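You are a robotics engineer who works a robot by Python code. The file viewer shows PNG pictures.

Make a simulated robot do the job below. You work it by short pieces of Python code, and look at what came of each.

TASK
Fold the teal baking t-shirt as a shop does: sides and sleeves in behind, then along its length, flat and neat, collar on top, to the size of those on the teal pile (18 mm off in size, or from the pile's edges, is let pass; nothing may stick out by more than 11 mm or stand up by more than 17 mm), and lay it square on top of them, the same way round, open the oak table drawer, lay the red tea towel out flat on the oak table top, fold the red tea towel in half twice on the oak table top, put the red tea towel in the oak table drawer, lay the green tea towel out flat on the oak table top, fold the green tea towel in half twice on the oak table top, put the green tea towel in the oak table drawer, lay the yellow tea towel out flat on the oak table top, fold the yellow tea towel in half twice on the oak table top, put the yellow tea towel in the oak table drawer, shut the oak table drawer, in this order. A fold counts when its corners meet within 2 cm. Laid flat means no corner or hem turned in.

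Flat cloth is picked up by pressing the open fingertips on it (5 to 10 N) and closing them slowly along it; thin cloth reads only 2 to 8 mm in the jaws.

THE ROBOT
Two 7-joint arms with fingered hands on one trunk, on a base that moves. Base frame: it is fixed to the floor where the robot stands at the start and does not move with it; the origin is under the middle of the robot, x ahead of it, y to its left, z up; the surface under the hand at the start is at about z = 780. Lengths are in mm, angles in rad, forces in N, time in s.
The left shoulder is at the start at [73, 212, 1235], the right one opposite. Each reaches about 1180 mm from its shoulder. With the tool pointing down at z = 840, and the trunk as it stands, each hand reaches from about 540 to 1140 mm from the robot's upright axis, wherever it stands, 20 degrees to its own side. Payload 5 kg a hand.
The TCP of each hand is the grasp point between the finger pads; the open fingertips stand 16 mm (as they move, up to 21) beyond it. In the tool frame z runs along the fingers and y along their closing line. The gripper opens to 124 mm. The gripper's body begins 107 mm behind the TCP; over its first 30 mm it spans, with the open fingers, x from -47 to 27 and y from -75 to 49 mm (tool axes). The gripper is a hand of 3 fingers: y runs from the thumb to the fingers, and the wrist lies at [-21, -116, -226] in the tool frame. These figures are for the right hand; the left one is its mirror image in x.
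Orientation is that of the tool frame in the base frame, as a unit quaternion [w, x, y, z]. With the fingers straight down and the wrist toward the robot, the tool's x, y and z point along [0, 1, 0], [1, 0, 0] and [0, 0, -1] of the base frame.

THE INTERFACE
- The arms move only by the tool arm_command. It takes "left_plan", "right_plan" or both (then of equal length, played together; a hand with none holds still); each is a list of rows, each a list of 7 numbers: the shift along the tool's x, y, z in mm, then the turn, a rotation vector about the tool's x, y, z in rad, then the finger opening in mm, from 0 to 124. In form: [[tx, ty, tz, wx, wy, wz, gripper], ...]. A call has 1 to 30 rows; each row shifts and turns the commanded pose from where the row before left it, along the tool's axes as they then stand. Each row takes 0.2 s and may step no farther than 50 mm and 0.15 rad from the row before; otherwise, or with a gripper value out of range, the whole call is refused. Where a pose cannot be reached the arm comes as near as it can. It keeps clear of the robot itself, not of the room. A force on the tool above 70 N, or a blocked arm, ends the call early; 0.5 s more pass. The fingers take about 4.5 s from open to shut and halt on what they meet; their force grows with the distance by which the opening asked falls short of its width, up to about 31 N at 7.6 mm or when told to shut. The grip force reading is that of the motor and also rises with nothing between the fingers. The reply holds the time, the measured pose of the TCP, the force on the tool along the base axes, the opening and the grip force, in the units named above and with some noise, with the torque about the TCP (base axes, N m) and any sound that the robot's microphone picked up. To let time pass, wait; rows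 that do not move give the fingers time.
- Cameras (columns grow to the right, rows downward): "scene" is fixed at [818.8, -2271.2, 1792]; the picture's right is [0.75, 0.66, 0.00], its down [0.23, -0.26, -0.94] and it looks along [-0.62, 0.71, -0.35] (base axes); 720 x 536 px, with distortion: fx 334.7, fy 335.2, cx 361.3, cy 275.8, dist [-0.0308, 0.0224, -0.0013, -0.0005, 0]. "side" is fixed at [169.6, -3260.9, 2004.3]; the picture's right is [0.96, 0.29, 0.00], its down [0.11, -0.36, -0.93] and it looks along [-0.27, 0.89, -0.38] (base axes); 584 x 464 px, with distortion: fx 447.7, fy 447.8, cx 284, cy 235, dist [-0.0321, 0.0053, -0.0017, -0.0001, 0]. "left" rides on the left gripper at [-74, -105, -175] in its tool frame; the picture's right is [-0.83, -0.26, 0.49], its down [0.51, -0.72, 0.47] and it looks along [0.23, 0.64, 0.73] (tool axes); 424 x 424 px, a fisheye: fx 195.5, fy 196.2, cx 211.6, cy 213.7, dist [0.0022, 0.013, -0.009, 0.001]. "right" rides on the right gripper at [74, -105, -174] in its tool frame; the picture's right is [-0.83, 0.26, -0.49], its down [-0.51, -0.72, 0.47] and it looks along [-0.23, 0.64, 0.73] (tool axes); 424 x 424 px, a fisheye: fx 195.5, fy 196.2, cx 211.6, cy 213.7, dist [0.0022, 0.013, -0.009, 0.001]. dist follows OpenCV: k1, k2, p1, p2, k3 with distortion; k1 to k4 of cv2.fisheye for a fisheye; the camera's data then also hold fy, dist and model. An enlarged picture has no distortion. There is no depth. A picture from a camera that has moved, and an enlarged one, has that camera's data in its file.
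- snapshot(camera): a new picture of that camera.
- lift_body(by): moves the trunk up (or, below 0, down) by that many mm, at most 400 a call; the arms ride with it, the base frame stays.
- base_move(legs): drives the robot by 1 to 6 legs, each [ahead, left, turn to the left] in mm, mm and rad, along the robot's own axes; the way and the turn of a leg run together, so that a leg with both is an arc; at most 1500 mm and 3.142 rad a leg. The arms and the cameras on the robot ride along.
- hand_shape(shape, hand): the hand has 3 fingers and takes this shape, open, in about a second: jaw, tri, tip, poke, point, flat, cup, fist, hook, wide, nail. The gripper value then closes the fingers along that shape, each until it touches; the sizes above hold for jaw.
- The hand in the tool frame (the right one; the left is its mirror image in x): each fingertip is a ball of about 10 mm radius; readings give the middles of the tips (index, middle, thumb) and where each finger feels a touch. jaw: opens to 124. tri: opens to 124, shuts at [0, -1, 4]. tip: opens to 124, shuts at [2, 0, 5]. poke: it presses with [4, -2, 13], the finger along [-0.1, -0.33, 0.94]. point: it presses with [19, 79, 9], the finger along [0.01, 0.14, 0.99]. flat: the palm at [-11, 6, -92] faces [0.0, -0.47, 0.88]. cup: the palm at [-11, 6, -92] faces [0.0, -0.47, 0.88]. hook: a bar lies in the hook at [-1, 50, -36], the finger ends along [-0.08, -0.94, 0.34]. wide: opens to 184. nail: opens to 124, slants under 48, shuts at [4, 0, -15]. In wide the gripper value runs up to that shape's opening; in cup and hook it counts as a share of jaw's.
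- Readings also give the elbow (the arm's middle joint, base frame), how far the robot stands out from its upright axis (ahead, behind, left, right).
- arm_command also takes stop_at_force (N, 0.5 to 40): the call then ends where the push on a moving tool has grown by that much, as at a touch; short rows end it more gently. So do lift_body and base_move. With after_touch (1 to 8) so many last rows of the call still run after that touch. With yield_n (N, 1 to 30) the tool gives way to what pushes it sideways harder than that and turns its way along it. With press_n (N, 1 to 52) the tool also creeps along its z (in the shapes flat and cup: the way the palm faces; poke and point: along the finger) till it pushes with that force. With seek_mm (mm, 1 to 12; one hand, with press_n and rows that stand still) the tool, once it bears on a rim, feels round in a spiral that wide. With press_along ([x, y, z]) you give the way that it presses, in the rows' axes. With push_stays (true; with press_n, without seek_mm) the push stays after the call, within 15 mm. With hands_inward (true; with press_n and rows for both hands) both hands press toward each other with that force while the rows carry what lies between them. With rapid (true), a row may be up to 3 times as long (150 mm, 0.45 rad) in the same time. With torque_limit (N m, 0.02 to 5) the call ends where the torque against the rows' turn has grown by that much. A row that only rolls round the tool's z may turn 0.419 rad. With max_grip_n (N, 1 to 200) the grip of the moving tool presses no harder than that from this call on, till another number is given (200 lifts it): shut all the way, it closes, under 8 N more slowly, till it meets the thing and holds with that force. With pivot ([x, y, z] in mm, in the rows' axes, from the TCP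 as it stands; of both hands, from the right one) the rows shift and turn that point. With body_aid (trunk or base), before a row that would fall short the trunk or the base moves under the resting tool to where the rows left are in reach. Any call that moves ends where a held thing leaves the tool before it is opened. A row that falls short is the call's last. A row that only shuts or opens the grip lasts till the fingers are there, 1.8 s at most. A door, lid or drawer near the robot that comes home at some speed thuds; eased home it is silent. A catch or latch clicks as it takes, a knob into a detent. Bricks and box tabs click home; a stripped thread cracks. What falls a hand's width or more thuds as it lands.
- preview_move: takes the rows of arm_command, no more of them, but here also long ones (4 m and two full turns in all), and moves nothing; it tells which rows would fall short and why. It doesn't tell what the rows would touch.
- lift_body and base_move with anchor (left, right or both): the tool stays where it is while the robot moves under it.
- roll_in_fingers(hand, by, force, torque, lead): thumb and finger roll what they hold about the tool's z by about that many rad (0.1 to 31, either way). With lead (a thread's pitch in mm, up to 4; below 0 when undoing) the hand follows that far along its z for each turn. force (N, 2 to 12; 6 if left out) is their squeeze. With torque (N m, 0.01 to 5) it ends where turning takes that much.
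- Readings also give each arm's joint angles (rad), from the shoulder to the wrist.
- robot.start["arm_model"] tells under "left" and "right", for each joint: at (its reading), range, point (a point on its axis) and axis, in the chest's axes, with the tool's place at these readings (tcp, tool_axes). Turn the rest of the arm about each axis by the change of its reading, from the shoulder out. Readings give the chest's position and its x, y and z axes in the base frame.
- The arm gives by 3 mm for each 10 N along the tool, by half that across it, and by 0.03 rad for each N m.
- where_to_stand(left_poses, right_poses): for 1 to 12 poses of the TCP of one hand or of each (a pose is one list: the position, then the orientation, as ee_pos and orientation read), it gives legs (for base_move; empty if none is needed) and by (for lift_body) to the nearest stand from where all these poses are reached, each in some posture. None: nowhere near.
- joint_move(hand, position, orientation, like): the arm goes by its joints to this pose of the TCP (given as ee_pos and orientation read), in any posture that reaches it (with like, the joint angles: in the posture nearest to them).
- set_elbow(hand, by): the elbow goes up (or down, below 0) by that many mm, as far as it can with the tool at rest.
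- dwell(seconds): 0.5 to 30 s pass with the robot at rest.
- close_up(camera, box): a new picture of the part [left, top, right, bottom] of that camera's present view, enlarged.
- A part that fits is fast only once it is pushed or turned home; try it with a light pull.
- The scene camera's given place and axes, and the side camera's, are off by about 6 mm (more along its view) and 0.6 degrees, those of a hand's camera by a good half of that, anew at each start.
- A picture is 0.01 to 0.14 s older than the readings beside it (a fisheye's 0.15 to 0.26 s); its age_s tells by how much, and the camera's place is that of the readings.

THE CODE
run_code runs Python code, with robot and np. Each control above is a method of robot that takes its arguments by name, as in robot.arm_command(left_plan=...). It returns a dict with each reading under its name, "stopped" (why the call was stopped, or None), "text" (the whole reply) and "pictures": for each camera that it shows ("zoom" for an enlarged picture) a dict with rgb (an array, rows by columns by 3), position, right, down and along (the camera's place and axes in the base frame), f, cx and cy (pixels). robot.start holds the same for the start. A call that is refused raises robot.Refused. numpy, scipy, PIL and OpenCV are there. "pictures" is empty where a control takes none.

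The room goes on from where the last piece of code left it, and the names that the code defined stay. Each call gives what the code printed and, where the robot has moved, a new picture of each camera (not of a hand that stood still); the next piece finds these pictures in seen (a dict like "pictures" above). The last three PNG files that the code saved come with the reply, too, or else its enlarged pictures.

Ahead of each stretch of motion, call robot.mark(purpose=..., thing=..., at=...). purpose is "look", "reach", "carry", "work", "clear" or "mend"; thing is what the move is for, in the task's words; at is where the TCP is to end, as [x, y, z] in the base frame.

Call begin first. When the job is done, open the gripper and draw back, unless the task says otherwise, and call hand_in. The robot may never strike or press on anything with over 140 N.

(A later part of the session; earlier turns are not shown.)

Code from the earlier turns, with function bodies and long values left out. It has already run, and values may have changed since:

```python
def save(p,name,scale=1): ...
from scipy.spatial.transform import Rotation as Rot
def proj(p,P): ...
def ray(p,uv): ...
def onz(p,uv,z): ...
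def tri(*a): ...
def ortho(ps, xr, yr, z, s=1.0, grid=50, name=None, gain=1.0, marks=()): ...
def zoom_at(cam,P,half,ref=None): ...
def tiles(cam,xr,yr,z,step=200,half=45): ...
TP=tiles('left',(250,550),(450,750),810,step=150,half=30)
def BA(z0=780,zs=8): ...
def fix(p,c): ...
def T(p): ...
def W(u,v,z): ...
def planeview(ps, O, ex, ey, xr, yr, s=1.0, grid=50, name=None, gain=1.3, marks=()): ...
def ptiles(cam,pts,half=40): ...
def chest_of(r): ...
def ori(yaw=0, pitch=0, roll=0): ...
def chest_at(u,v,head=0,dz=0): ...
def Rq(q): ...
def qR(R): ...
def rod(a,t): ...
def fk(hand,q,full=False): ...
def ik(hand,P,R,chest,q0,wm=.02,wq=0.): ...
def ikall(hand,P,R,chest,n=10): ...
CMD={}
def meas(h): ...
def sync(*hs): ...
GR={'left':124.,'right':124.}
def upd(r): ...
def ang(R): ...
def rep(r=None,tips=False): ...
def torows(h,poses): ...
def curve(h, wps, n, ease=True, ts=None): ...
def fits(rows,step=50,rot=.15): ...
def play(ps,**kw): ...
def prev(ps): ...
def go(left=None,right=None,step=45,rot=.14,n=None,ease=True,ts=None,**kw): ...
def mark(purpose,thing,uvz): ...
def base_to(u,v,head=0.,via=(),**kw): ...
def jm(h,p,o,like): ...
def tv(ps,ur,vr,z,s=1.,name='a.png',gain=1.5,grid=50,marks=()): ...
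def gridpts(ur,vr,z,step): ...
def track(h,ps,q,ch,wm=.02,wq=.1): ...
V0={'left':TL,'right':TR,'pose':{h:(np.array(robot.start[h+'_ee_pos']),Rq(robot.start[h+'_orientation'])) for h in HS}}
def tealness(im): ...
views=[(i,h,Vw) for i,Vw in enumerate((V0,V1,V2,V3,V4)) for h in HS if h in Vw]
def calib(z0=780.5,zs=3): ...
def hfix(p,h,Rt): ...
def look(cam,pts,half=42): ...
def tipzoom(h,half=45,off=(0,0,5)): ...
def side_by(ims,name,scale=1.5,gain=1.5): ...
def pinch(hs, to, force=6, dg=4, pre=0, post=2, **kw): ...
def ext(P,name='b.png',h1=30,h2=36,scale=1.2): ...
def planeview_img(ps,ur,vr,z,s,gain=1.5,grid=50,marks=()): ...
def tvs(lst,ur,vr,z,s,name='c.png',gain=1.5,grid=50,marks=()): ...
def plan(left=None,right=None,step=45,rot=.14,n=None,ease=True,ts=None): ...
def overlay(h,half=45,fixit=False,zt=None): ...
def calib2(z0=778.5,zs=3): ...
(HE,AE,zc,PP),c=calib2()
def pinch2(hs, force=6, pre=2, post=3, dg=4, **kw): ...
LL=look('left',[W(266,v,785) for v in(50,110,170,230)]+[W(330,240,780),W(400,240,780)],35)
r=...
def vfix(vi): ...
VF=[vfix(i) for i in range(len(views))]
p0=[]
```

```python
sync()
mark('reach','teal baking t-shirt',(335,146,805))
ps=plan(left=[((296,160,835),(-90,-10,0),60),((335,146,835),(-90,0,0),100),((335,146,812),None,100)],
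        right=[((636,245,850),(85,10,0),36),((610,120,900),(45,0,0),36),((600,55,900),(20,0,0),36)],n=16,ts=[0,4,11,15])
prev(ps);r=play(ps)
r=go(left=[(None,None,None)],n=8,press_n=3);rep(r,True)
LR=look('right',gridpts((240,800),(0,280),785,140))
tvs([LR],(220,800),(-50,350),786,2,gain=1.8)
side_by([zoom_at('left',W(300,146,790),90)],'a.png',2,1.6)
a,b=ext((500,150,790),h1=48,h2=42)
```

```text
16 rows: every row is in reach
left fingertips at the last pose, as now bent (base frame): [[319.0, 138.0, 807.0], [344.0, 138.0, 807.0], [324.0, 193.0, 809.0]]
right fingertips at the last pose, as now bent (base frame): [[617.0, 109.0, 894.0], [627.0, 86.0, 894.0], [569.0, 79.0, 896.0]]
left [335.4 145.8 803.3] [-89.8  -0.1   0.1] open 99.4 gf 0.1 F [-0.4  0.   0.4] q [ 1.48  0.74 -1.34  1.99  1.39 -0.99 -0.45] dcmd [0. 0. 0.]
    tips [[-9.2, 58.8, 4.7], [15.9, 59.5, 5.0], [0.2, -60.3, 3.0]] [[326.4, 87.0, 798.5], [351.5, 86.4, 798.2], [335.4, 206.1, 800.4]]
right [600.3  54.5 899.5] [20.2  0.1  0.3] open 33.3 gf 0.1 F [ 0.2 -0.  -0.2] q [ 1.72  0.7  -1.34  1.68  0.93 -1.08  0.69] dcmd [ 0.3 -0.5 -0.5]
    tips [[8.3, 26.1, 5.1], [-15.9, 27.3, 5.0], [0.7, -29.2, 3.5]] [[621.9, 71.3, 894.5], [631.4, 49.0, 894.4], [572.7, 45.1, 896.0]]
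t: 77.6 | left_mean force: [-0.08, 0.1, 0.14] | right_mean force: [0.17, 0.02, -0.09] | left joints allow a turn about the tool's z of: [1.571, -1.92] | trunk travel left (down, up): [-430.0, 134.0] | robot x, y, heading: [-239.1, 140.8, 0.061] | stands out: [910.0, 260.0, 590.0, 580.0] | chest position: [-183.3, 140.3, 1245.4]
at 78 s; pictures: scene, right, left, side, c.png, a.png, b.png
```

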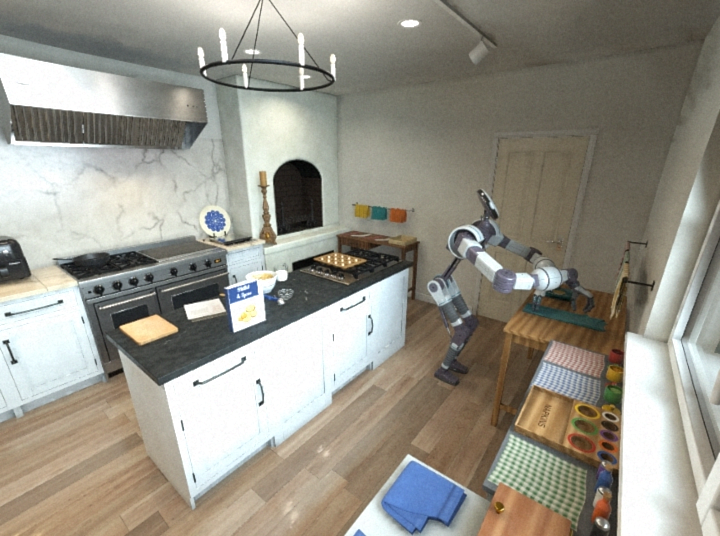

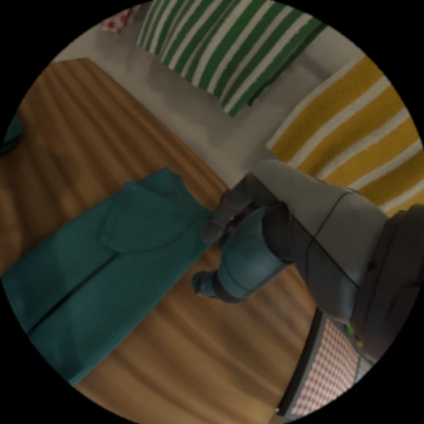

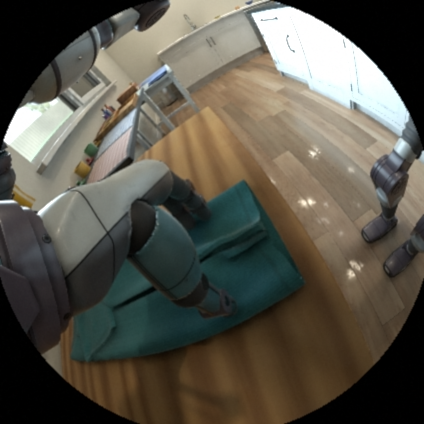

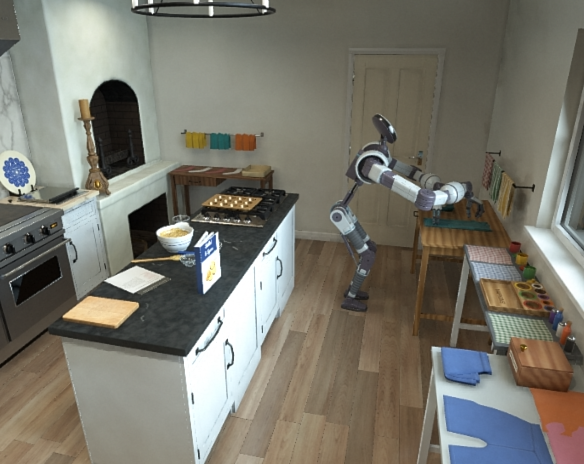

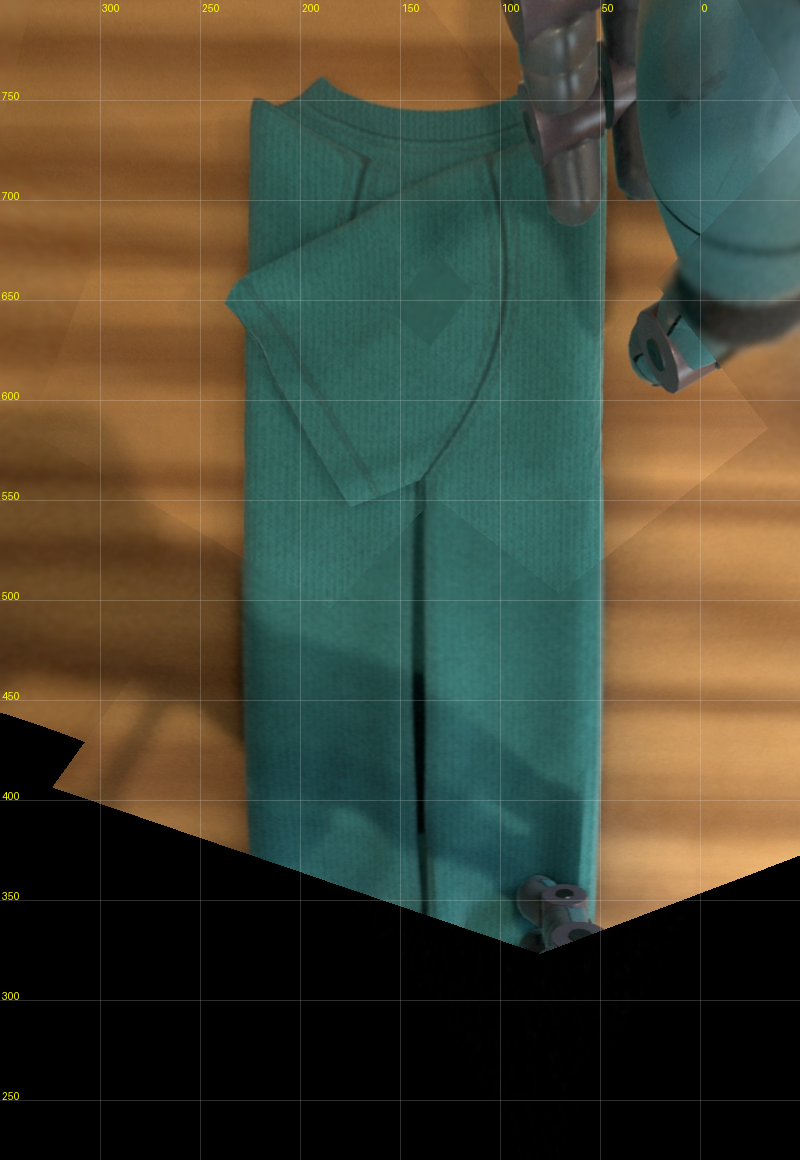

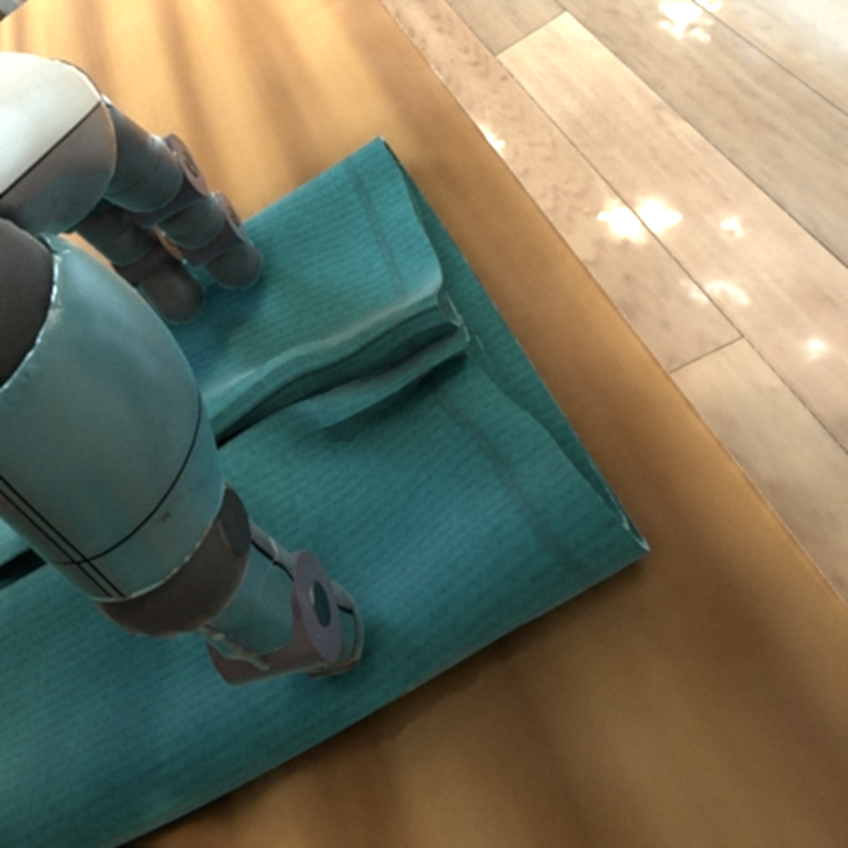

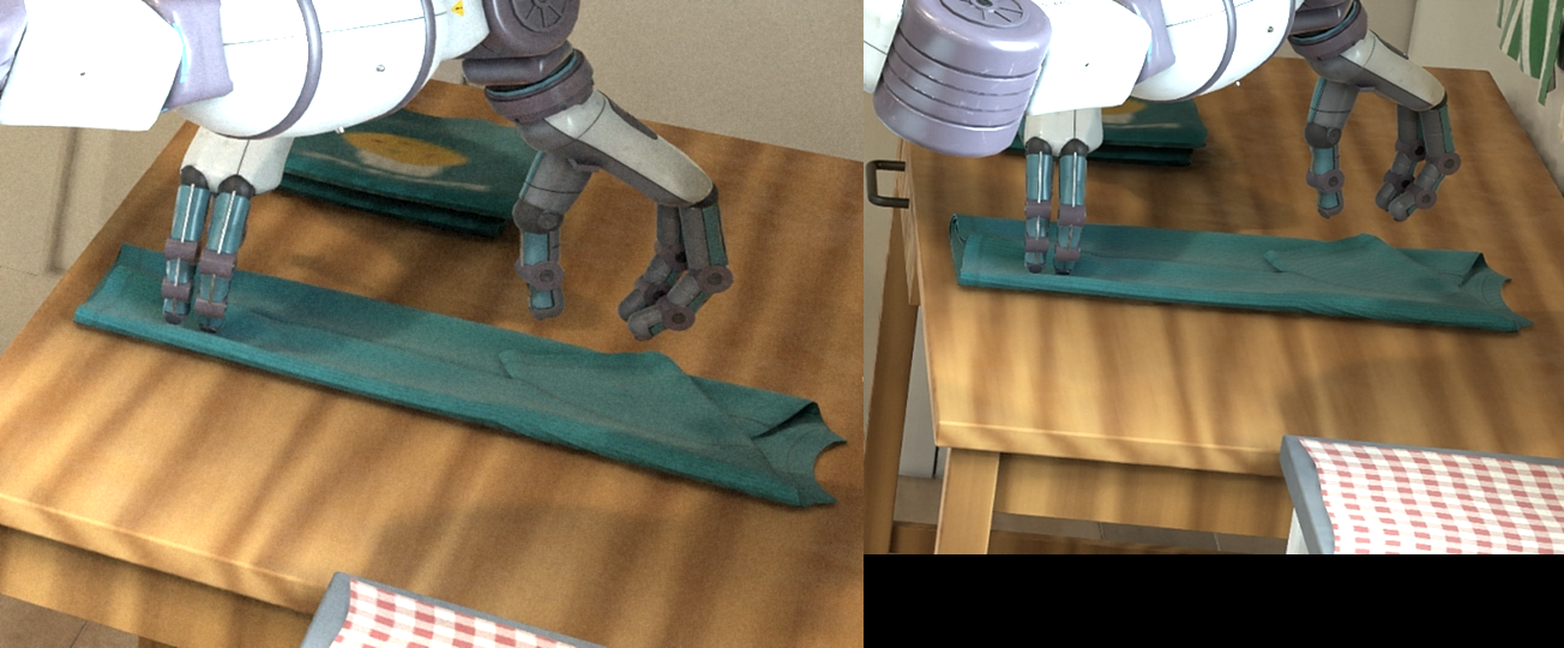

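```python
LL0=look('left',gridpts((240,440),(40,260),785,110))
mark('work','teal baking t-shirt',(335,146,798))
r=go(left=[(None,None,None)],n=6,press_n=3);rep(r,True)
rows=[[0,0,0,0,0,0,float(g)] for g in(104,108,112,116,120,124,124)]
r=upd(robot.arm_command(left_plan=rows,press_n=3));sync('left');GR['left']=124;rep(r,True)
LL=look('left',gridpts((240,440),(40,260),785,110))
tvs([LL0,LL],(220,500),(10,290),784,2.6,gain=1.6,grid=10)
LR=look('right',gridpts((240,800),(0,280),785,140))
tvs([LR],(300,800),(0,300),789,2,'b.png',gain=1.8,grid=10)
```

```text
left [335.4 145.9 797.3] [-89.9  -0.1   0.1] open 99.4 gf 0.0 F [-0.1  0.1  0.2] q [ 1.47  0.74 -1.35  1.98  1.39 -0.98 -0.46] dcmd [0. 0. 0.]
    tips [[-9.2, 58.8, 4.7], [15.9, 59.5, 5.0], [0.2, -60.3, 3.0]] [[326.3, 87.1, 792.5], [351.4, 86.5, 792.2], [335.5, 206.2, 794.4]]
right [600.3  54.5 899.5] [20.2  0.1  0.3] open 33.3 gf 0.0 F [ 0.2  0.1 -0.2] q [ 1.72  0.7  -1.34  1.68  0.93 -1.08  0.69] dcmd [ 0.3 -0.5 -0.5]
    tips [[8.3, 26.1, 5.1], [-15.9, 27.3, 5.0], [0.7, -29.2, 3.5]] [[621.9, 71.3, 894.5], [631.4, 49.0, 894.4], [572.7, 45.1, 896.0]]
t: 79.2 | left_mean force: [-0.19, -0.06, 0.29] | right_mean force: [0.15, 0.02, -0.13] | left joints allow a turn about the tool's z of: [2.967, -1.92] | trunk travel left (down, up): [-430.0, 134.0] | robot x, y, heading: [-239.1, 140.8, 0.061] | stands out: [910.0, 260.0, 590.0, 580.0] | chest position: [-183.3, 140.3, 1245.4]
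left [334.6 146.  792.4] [-89.8   0.1   0.1] open 117.0 gf 0.2 F [0.1 0.2 1.6] q [ 1.46  0.74 -1.35  1.98  1.38 -0.97 -0.46] dcmd [0. 0. 0.]
    tips [[-7.9, 70.6, 4.1], [16.6, 73.0, 4.3], [-0.5, -73.9, 1.5]] [[327.0, 75.4, 788.4], [351.5, 73.0, 788.3], [333.9, 219.9, 790.7]]
right [600.2  54.5 899.5] [20.2  0.1  0.3] open 33.3 gf 0.1 F [ 0.1  0.1 -0.1] q [ 1.72  0.7  -1.34  1.68  0.93 -1.08  0.69] dcmd [ 0.2 -0.5 -0.5]
    tips [[8.3, 26.1, 5.1], [-15.9, 27.3, 5.0], [0.7, -29.2, 3.5]] [[621.8, 71.3, 894.5], [631.3, 49.0, 894.4], [572.6, 45.1, 896.0]]
t: 86.5 | left_mean force: [0.2, 0.28, 2.55] | right_mean force: [0.14, 0.04, -0.1] | left joints allow a turn about the tool's z of: [2.967, -1.92] | trunk travel left (down, up): [-430.0, 134.0] | robot x, y, heading: [-239.1, 140.8, 0.061] | stands out: [910.0, 260.0, 590.0, 580.0] | chest position: [-183.3, 140.3, 1245.4]
at 88 s; pictures: scene, left, side, c.png, b.png
```

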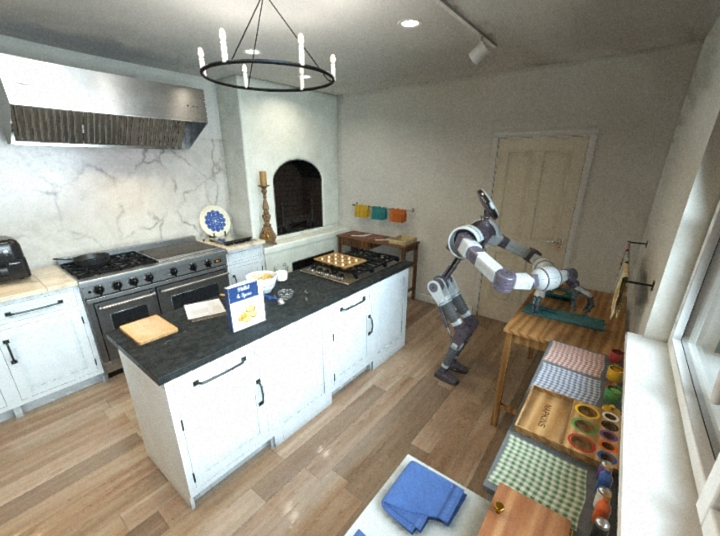

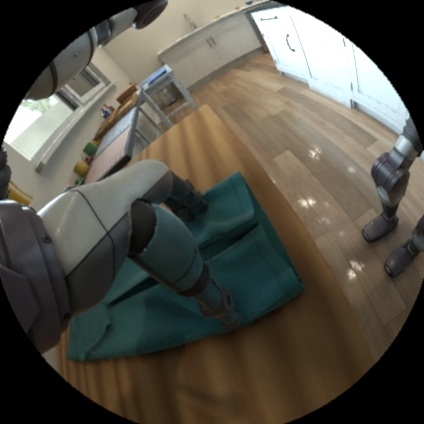

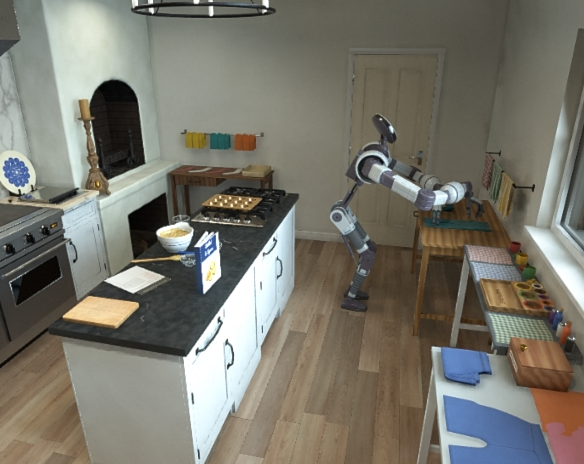

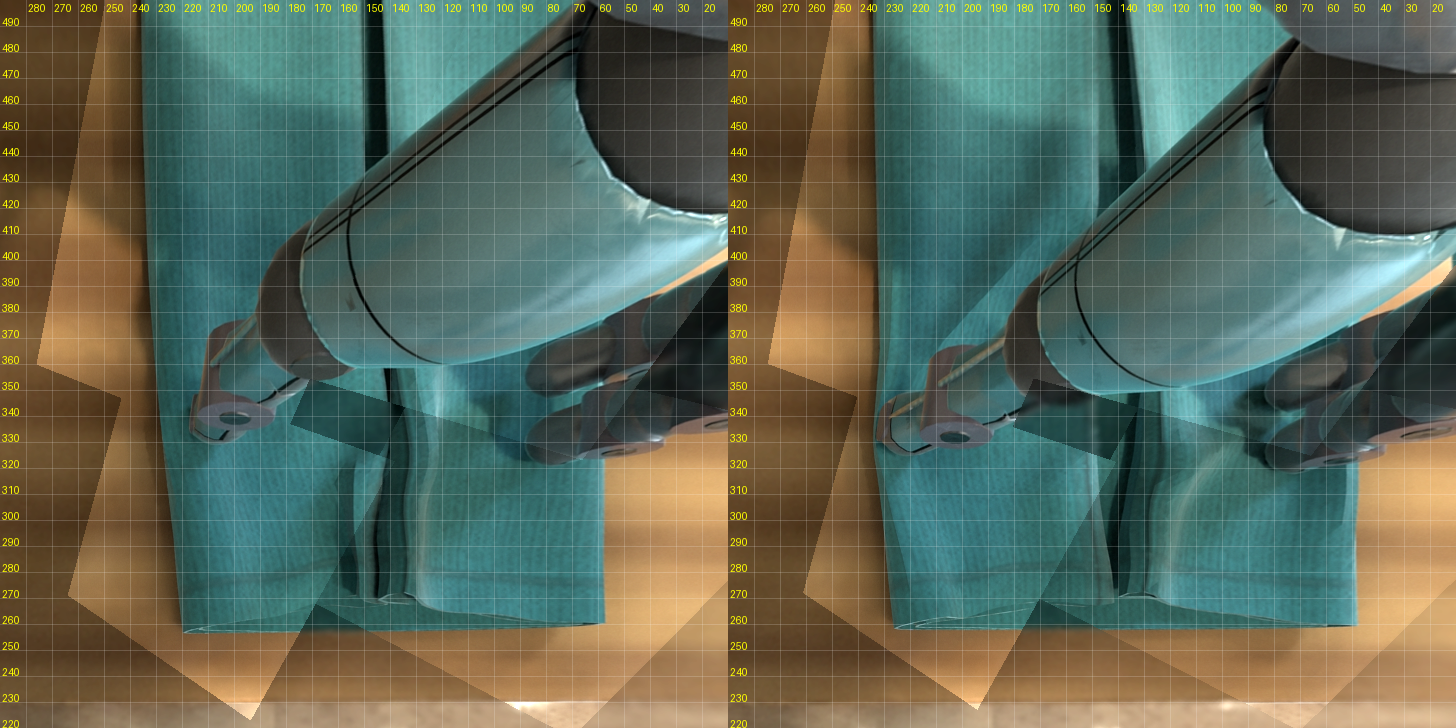

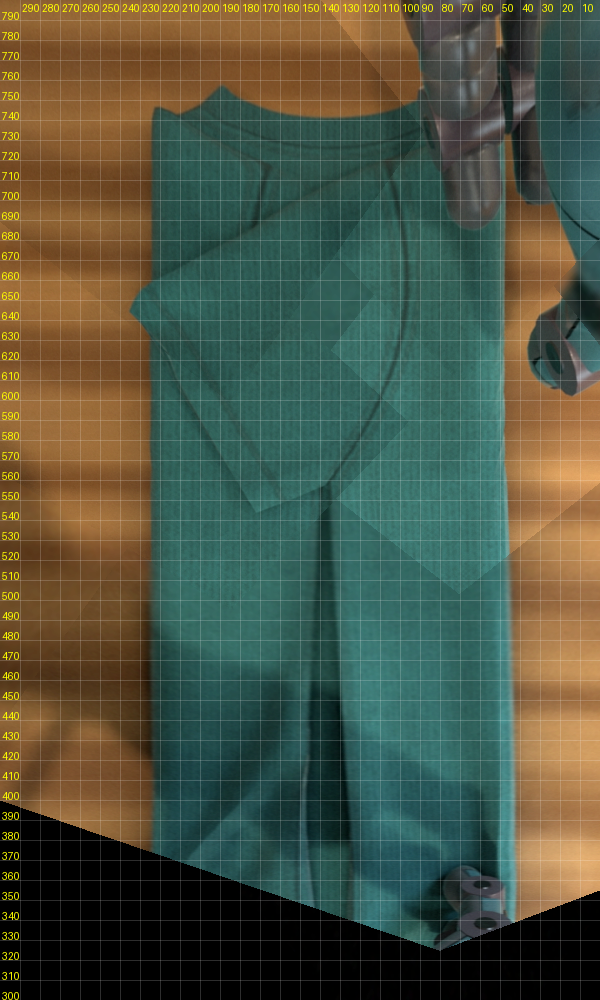

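```python
mark('work','teal baking t-shirt',(267,146,792))
p=T(CMD['left'][0]);r=go(left=[((p[0]-68,p[1],p[2]),None,None)],n=12,press_n=4);rep(r,True)
LL=look('left',gridpts((180,400),(40,260),785,110));LR=look('right',gridpts((240,800),(0,280),785,140))
tvs([LL],(170,450),(10,290),784,2.6,gain=1.6,grid=10)
tvs([LR],(300,800),(0,300),788,2,'a.png',gain=1.8,grid=10)
a,b=ext((430,150,790),h1=48,h2=42)
```

```text
left [268.4 145.5 792.9] [-89.7   0.6   0.3] open 116.5 gf 0.1 F [ 1.9 -0.4  5.3] q [ 1.41  0.8  -1.36  2.14  1.26 -0.96 -0.34] dcmd [0. 0. 0.]
    tips [[-7.9, 63.0, 5.1], [14.9, 71.1, 4.9], [-0.5, -73.9, 1.5]] [[260.8, 82.4, 788.4], [283.7, 74.4, 788.8], [267.5, 219.3, 790.6]]
right [600.1  54.5 899.6] [20.2  0.1  0.3] open 33.3 gf 0.0 F [ 0.   0.1 -0.1] q [ 1.72  0.7  -1.34  1.68  0.93 -1.08  0.69] dcmd [ 0.1 -0.5 -0.4]
    tips [[8.3, 26.1, 5.1], [-15.9, 27.3, 5.0], [0.7, -29.2, 3.5]] [[621.8, 71.3, 894.6], [631.2, 49.0, 894.5], [572.5, 45.1, 896.1]]
t: 91.2 | left joints allow a turn about the tool's z of: [3.316, -1.745] | trunk travel left (down, up): [-430.0, 134.0] | robot x, y, heading: [-239.1, 140.8, 0.061] | stands out: [910.0, 260.0, 610.0, 580.0] | chest position: [-183.5, 140.3, 1245.4]
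at 92 s; pictures: scene, left, side, c.png, a.png, b.png
```

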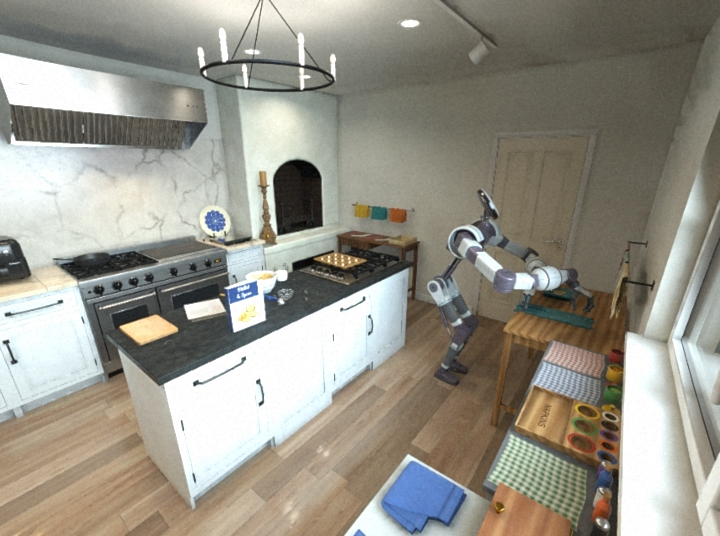

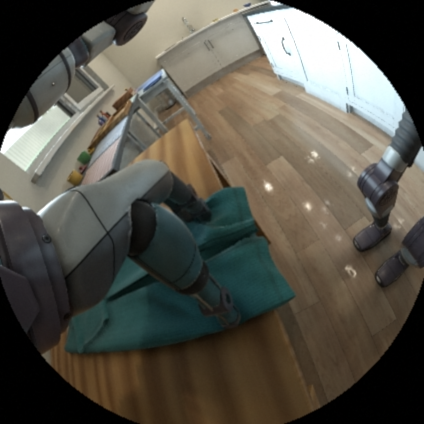

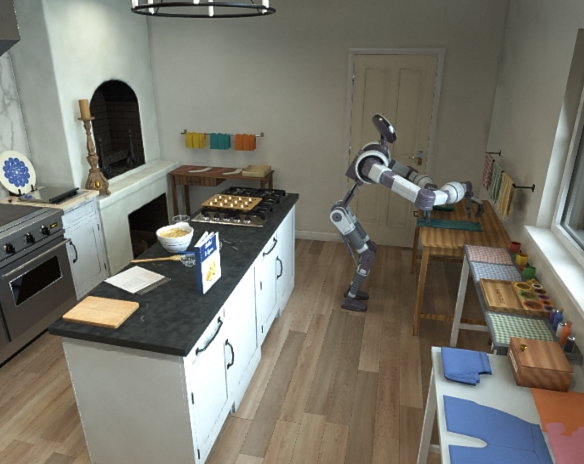

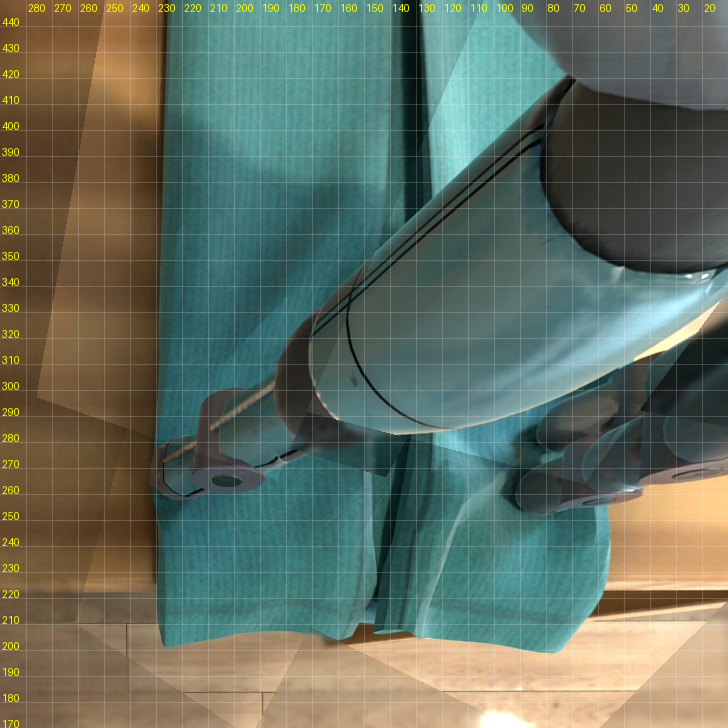

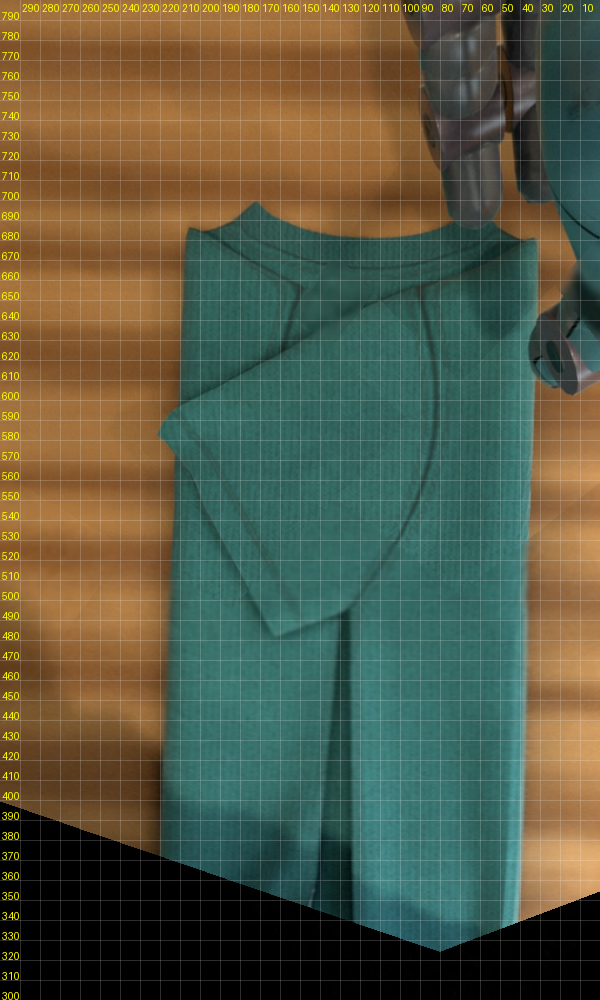

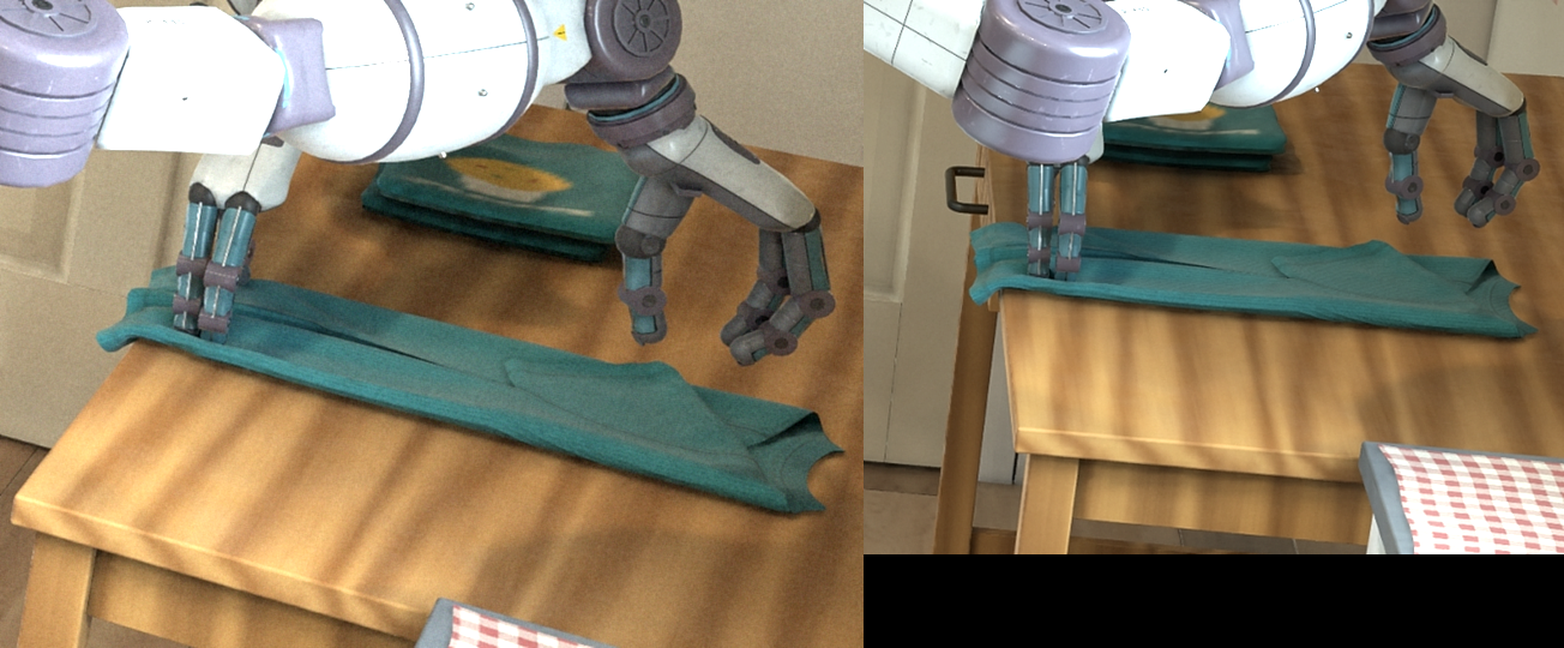

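```python
mark('work','teal baking t-shirt',(640,120,801))
ps=plan(left=[((270,145,825),None,112),((425,137,830),(-92,0,0),84),((432,136,796),(-92,0,0),84)],
        right=[((610,70,885),(40,0,0),50),((638,118,835),(88,0,0),84),((640,120,803),(88,0,0),84)],n=16,ts=[0,3,11,15])
r=play(ps);rep(r,True)
r=go(left=[(None,None,None)],right=[(None,None,None)],n=4,press_n=3);rep(r,True)
side_by([zoom_at('left',W(432,136,790),80),zoom_at('right',W(640,120,790),80)],'a.png',1.8,1.7)
```

```text
left [431.  135.6 793.2] [-92.2  -0.3  -0.2] open 81.8 gf 0.0 F [0.4 0.1 1.2] q [ 1.51  0.62 -1.3   1.7   1.53 -1.05 -0.69] dcmd [-1.  -0.4 -2.8]
    tips [[-7.9, 51.2, 4.0], [15.1, 52.2, 4.7], [-1.5, -52.9, 2.6]] [[421.1, 84.8, 788.9], [444.0, 82.9, 788.1], [431.5, 188.6, 790.9]]
right [639.6 119.7 802.8] [87.8  0.1  0.1] open 83.0 gf 0.0 F [ 0.1 -0.2  1. ] q [ 1.66  0.38 -1.26  1.    1.76 -1.16 -1.1 ] dcmd [-0.4 -0.3 -0.2]
    tips [[8.9, 51.3, 5.1], [-16.0, 51.6, 5.7], [-0.5, -53.4, 3.4]] [[632.7, 171.3, 797.8], [657.6, 170.7, 797.2], [638.0, 66.3, 799.3]]
t: 96.0 | left joints allow a turn about the tool's z of: [2.094, -2.269] | right joints allow a turn about the tool's z of: [2.793, -0.698] | trunk travel left (down, up): [-430.0, 134.0] | robot x, y, heading: [-239.1, 140.8, 0.061] | stands out: [950.0, 260.0, 550.0, 450.0] | chest position: [-183.5, 140.3, 1245.1]
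left [430.5 135.5 792.8] [-92.1  -0.2  -0.1] open 81.9 gf 0.0 F [0.5 0.3 2.4] q [ 1.51  0.62 -1.3   1.7   1.53 -1.05 -0.69] dcmd [0. 0. 0.]
    tips [[-7.9, 51.2, 4.0], [15.1, 52.2, 4.7], [-1.5, -52.9, 2.6]] [[420.7, 84.6, 788.6], [443.6, 82.8, 787.9], [430.9, 188.4, 790.4]]
right [639.3 119.8 801.7] [87.8  0.1 -0. ] open 84.5 gf 0.1 F [ 0.8 -0.6  3.3] q [ 1.66  0.38 -1.26  1.    1.75 -1.16 -1.1 ] dcmd [0. 0. 0.]
    tips [[8.1, 51.7, 4.6], [-14.4, 51.9, 5.5], [-0.5, -53.4, 3.4]] [[633.2, 171.8, 797.2], [655.7, 171.1, 796.3], [637.7, 66.5, 798.2]]
t: 97.2 | left_mean force: [0.42, 0.38, 2.17] | right_mean force: [0.43, -0.26, 1.89] | left joints allow a turn about the tool's z of: [2.094, -2.269] | right joints allow a turn about the tool's z of: [2.793, -0.698] | trunk travel left (down, up): [-430.0, 134.0] | robot x, y, heading: [-239.1, 140.8, 0.061] | stands out: [940.0, 260.0, 550.0, 450.0] | chest position: [-183.7, 140.3, 1245.1]
at 97 s; pictures: scene, right, left, side, a.png
```

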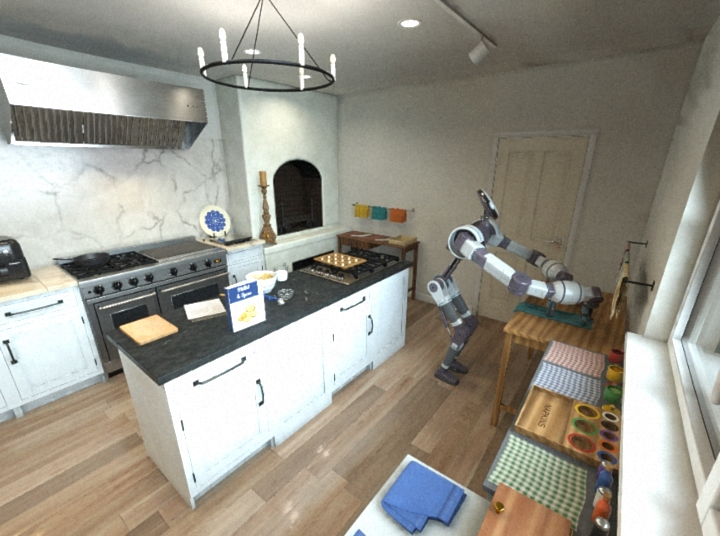

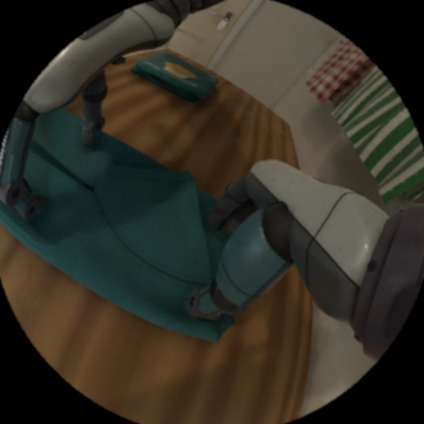

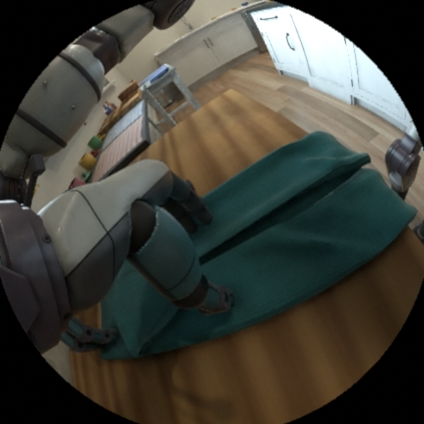

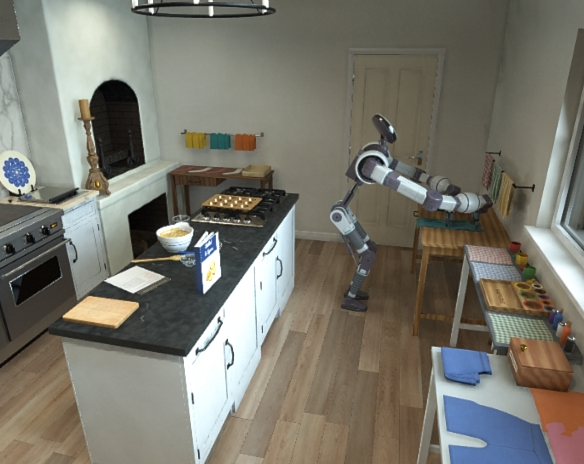

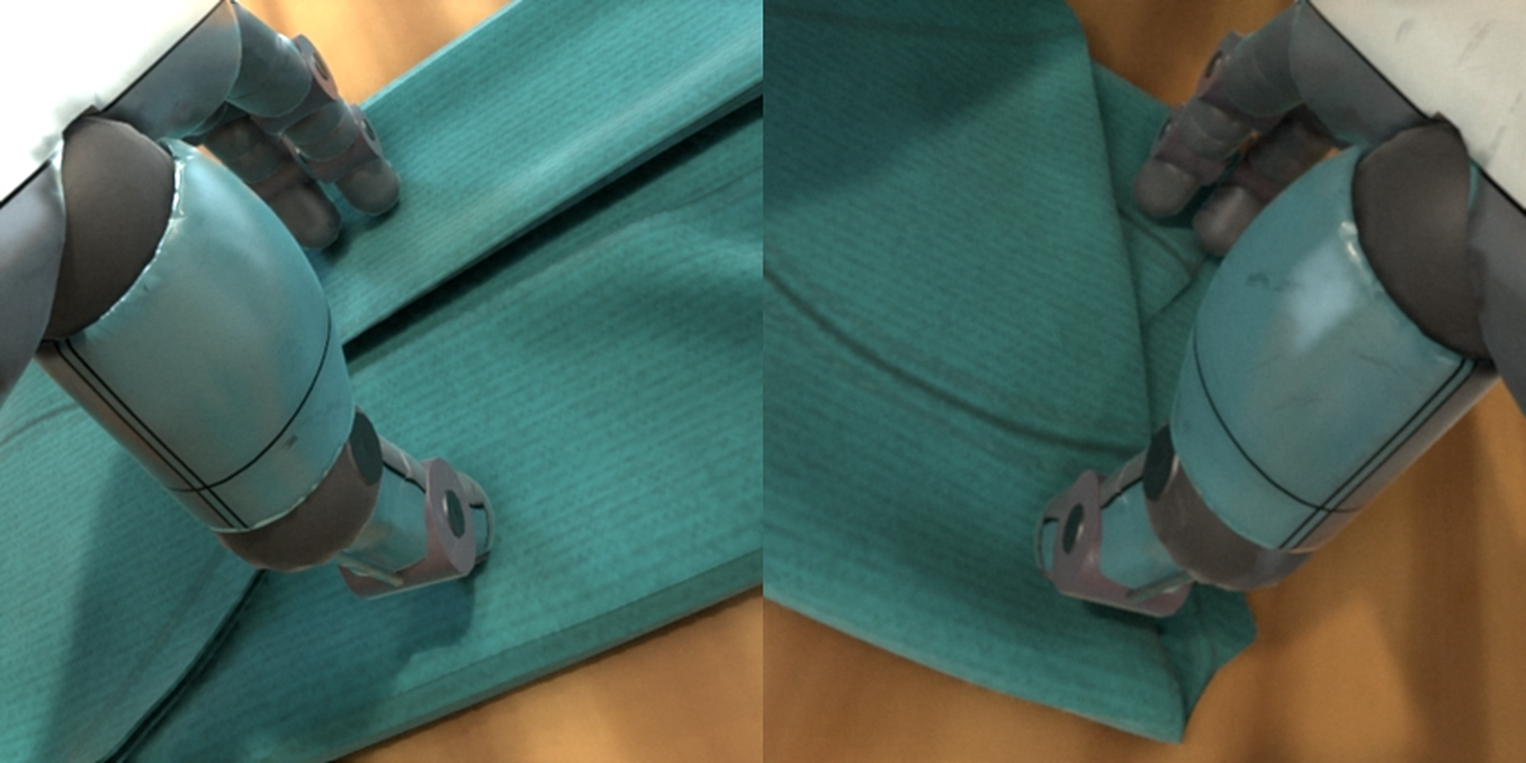

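```python
pl=T(CMD['left'][0]);pr=T(CMD['right'][0])
r=go(left=[(pl,(-92,1.2,0),88),(pl,None,114),(pl,None,114)],right=[(pr,(88,1.2,0),88),(pr,None,118),(pr,None,118)],n=10,ts=[0,1,9,10],ease=False,press_n=3);rep(r,True)
mark('reach','teal baking t-shirt',(640,50,880))
ps=plan(left=[((431,136,830),None,None),((520,235,900),(-50,0,0),70),((610,225,885),(-20,0,0),40)],
        right=[((639,120,838),None,None),((630,60,885),(55,0,0),75),((615,10,885),(20,0,0),40)],n=16,ts=[0,2.5,9,15])
prev(ps);r=play(ps);rep(r,True)
LL=look('left',gridpts((300,720),(0,280),785,140));LR=look('right',gridpts((300,720),(0,280),785,140))
side_by([planeview_img(LL,(280,740),(-20,280),782,2.2,1.6,10),planeview_img(LR,(280,740),(-20,280),789,2.2,1.8,10)],'a.png',1,1)
a,b=ext((430,150,790),h1=48,h2=42)
```

```text
left [430.9 136.2 792.4] [-92.2   0.8  -0.1] open 116.6 gf 13.2 F [-0.4  0.8  5.9] q [ 1.5   0.62 -1.29  1.7   1.54 -1.04 -0.7 ] dcmd [0. 0. 0.]
    tips [[-8.7, 62.7, 7.2], [16.3, 66.4, 5.5], [0.0, -60.7, 5.1]] [[419.8, 73.8, 786.1], [444.6, 69.2, 787.8], [433.2, 196.8, 786.5]]
right [639.2 119.6 800.7] [87.9  1.   0.2] open 112.3 gf 0.1 F [-0.  -0.4  1.5] q [ 1.65  0.38 -1.25  0.99  1.76 -1.16 -1.12] dcmd [0. 0. 0.]
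    tips [[9.2, 68.9, 5.9], [-15.7, 69.7, 5.9], [0.5, -68.9, 2.0]] [[632.5, 188.9, 796.1], [657.4, 188.8, 796.0], [636.2, 50.8, 797.5]]
t: 100.3 | left_mean force: [-0.09, -0.55, 2.87] | right_mean force: [0.01, 0.37, 2.32] | left joints allow a turn about the tool's z of: [2.618, -2.269] | right joints allow a turn about the tool's z of: [3.665, -0.698] | trunk travel left (down, up): [-430.0, 134.0] | robot x, y, heading: [-239.1, 140.8, 0.061] | stands out: [950.0, 260.0, 550.0, 450.0] | chest position: [-184.1, 140.2, 1245.2]
16 rows: every row is in reach
left fingertips at the last pose, as now bent (base frame): [[653.0, 235.0, 876.0], [662.0, 257.0, 878.0], [537.0, 278.0, 877.0]]
right fingertips at the last pose, as now bent (base frame): [[674.0, 82.0, 878.0], [685.0, 60.0, 878.0], [551.0, 19.0, 881.0]]
left [609.7 224.5 883. ] [-19.9  -0.1  -0.2] open 40.5 gf 0.1 F [-0.2  0.   0.1] q [ 1.61  0.63 -1.21  1.64  0.86 -1.14  0.64] dcmd [-0.3 -0.5 -2. ]
    tips [[-8.4, 28.2, 4.3], [16.0, 28.5, 4.7], [-0.8, -31.0, 3.8]] [[633.3, 207.0, 878.7], [641.9, 229.9, 878.2], [580.2, 234.3, 879.3]]
right [615.5   9.6 882.4] [20.3  0.   0.2] open 70.2 gf 0.0 F [0.3 0.2 0. ] q [ 1.71  0.75 -1.35  1.63  0.98 -1.01  0.6 ] dcmd [ 0.5 -0.4 -2.6]
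    tips [[7.9, 28.6, 4.9], [-16.3, 30.3, 5.0], [0.5, -59.8, 4.0]] [[639.6, 27.0, 877.5], [649.6, 4.9, 877.4], [559.3, -10.7, 878.4]]
t: 104.1 | left joints allow a turn about the tool's z of: [3.142, -2.618] | right joints allow a turn about the tool's z of: [2.618, -3.142] | trunk travel left (down, up): [-430.0, 134.0] | robot x, y, heading: [-239.1, 140.8, 0.061] | stands out: [920.0, 260.0, 560.0, 600.0] | chest position: [-183.4, 140.2, 1245.3]
at 105 s; pictures: scene, right, left, side, a.png, b.png
```

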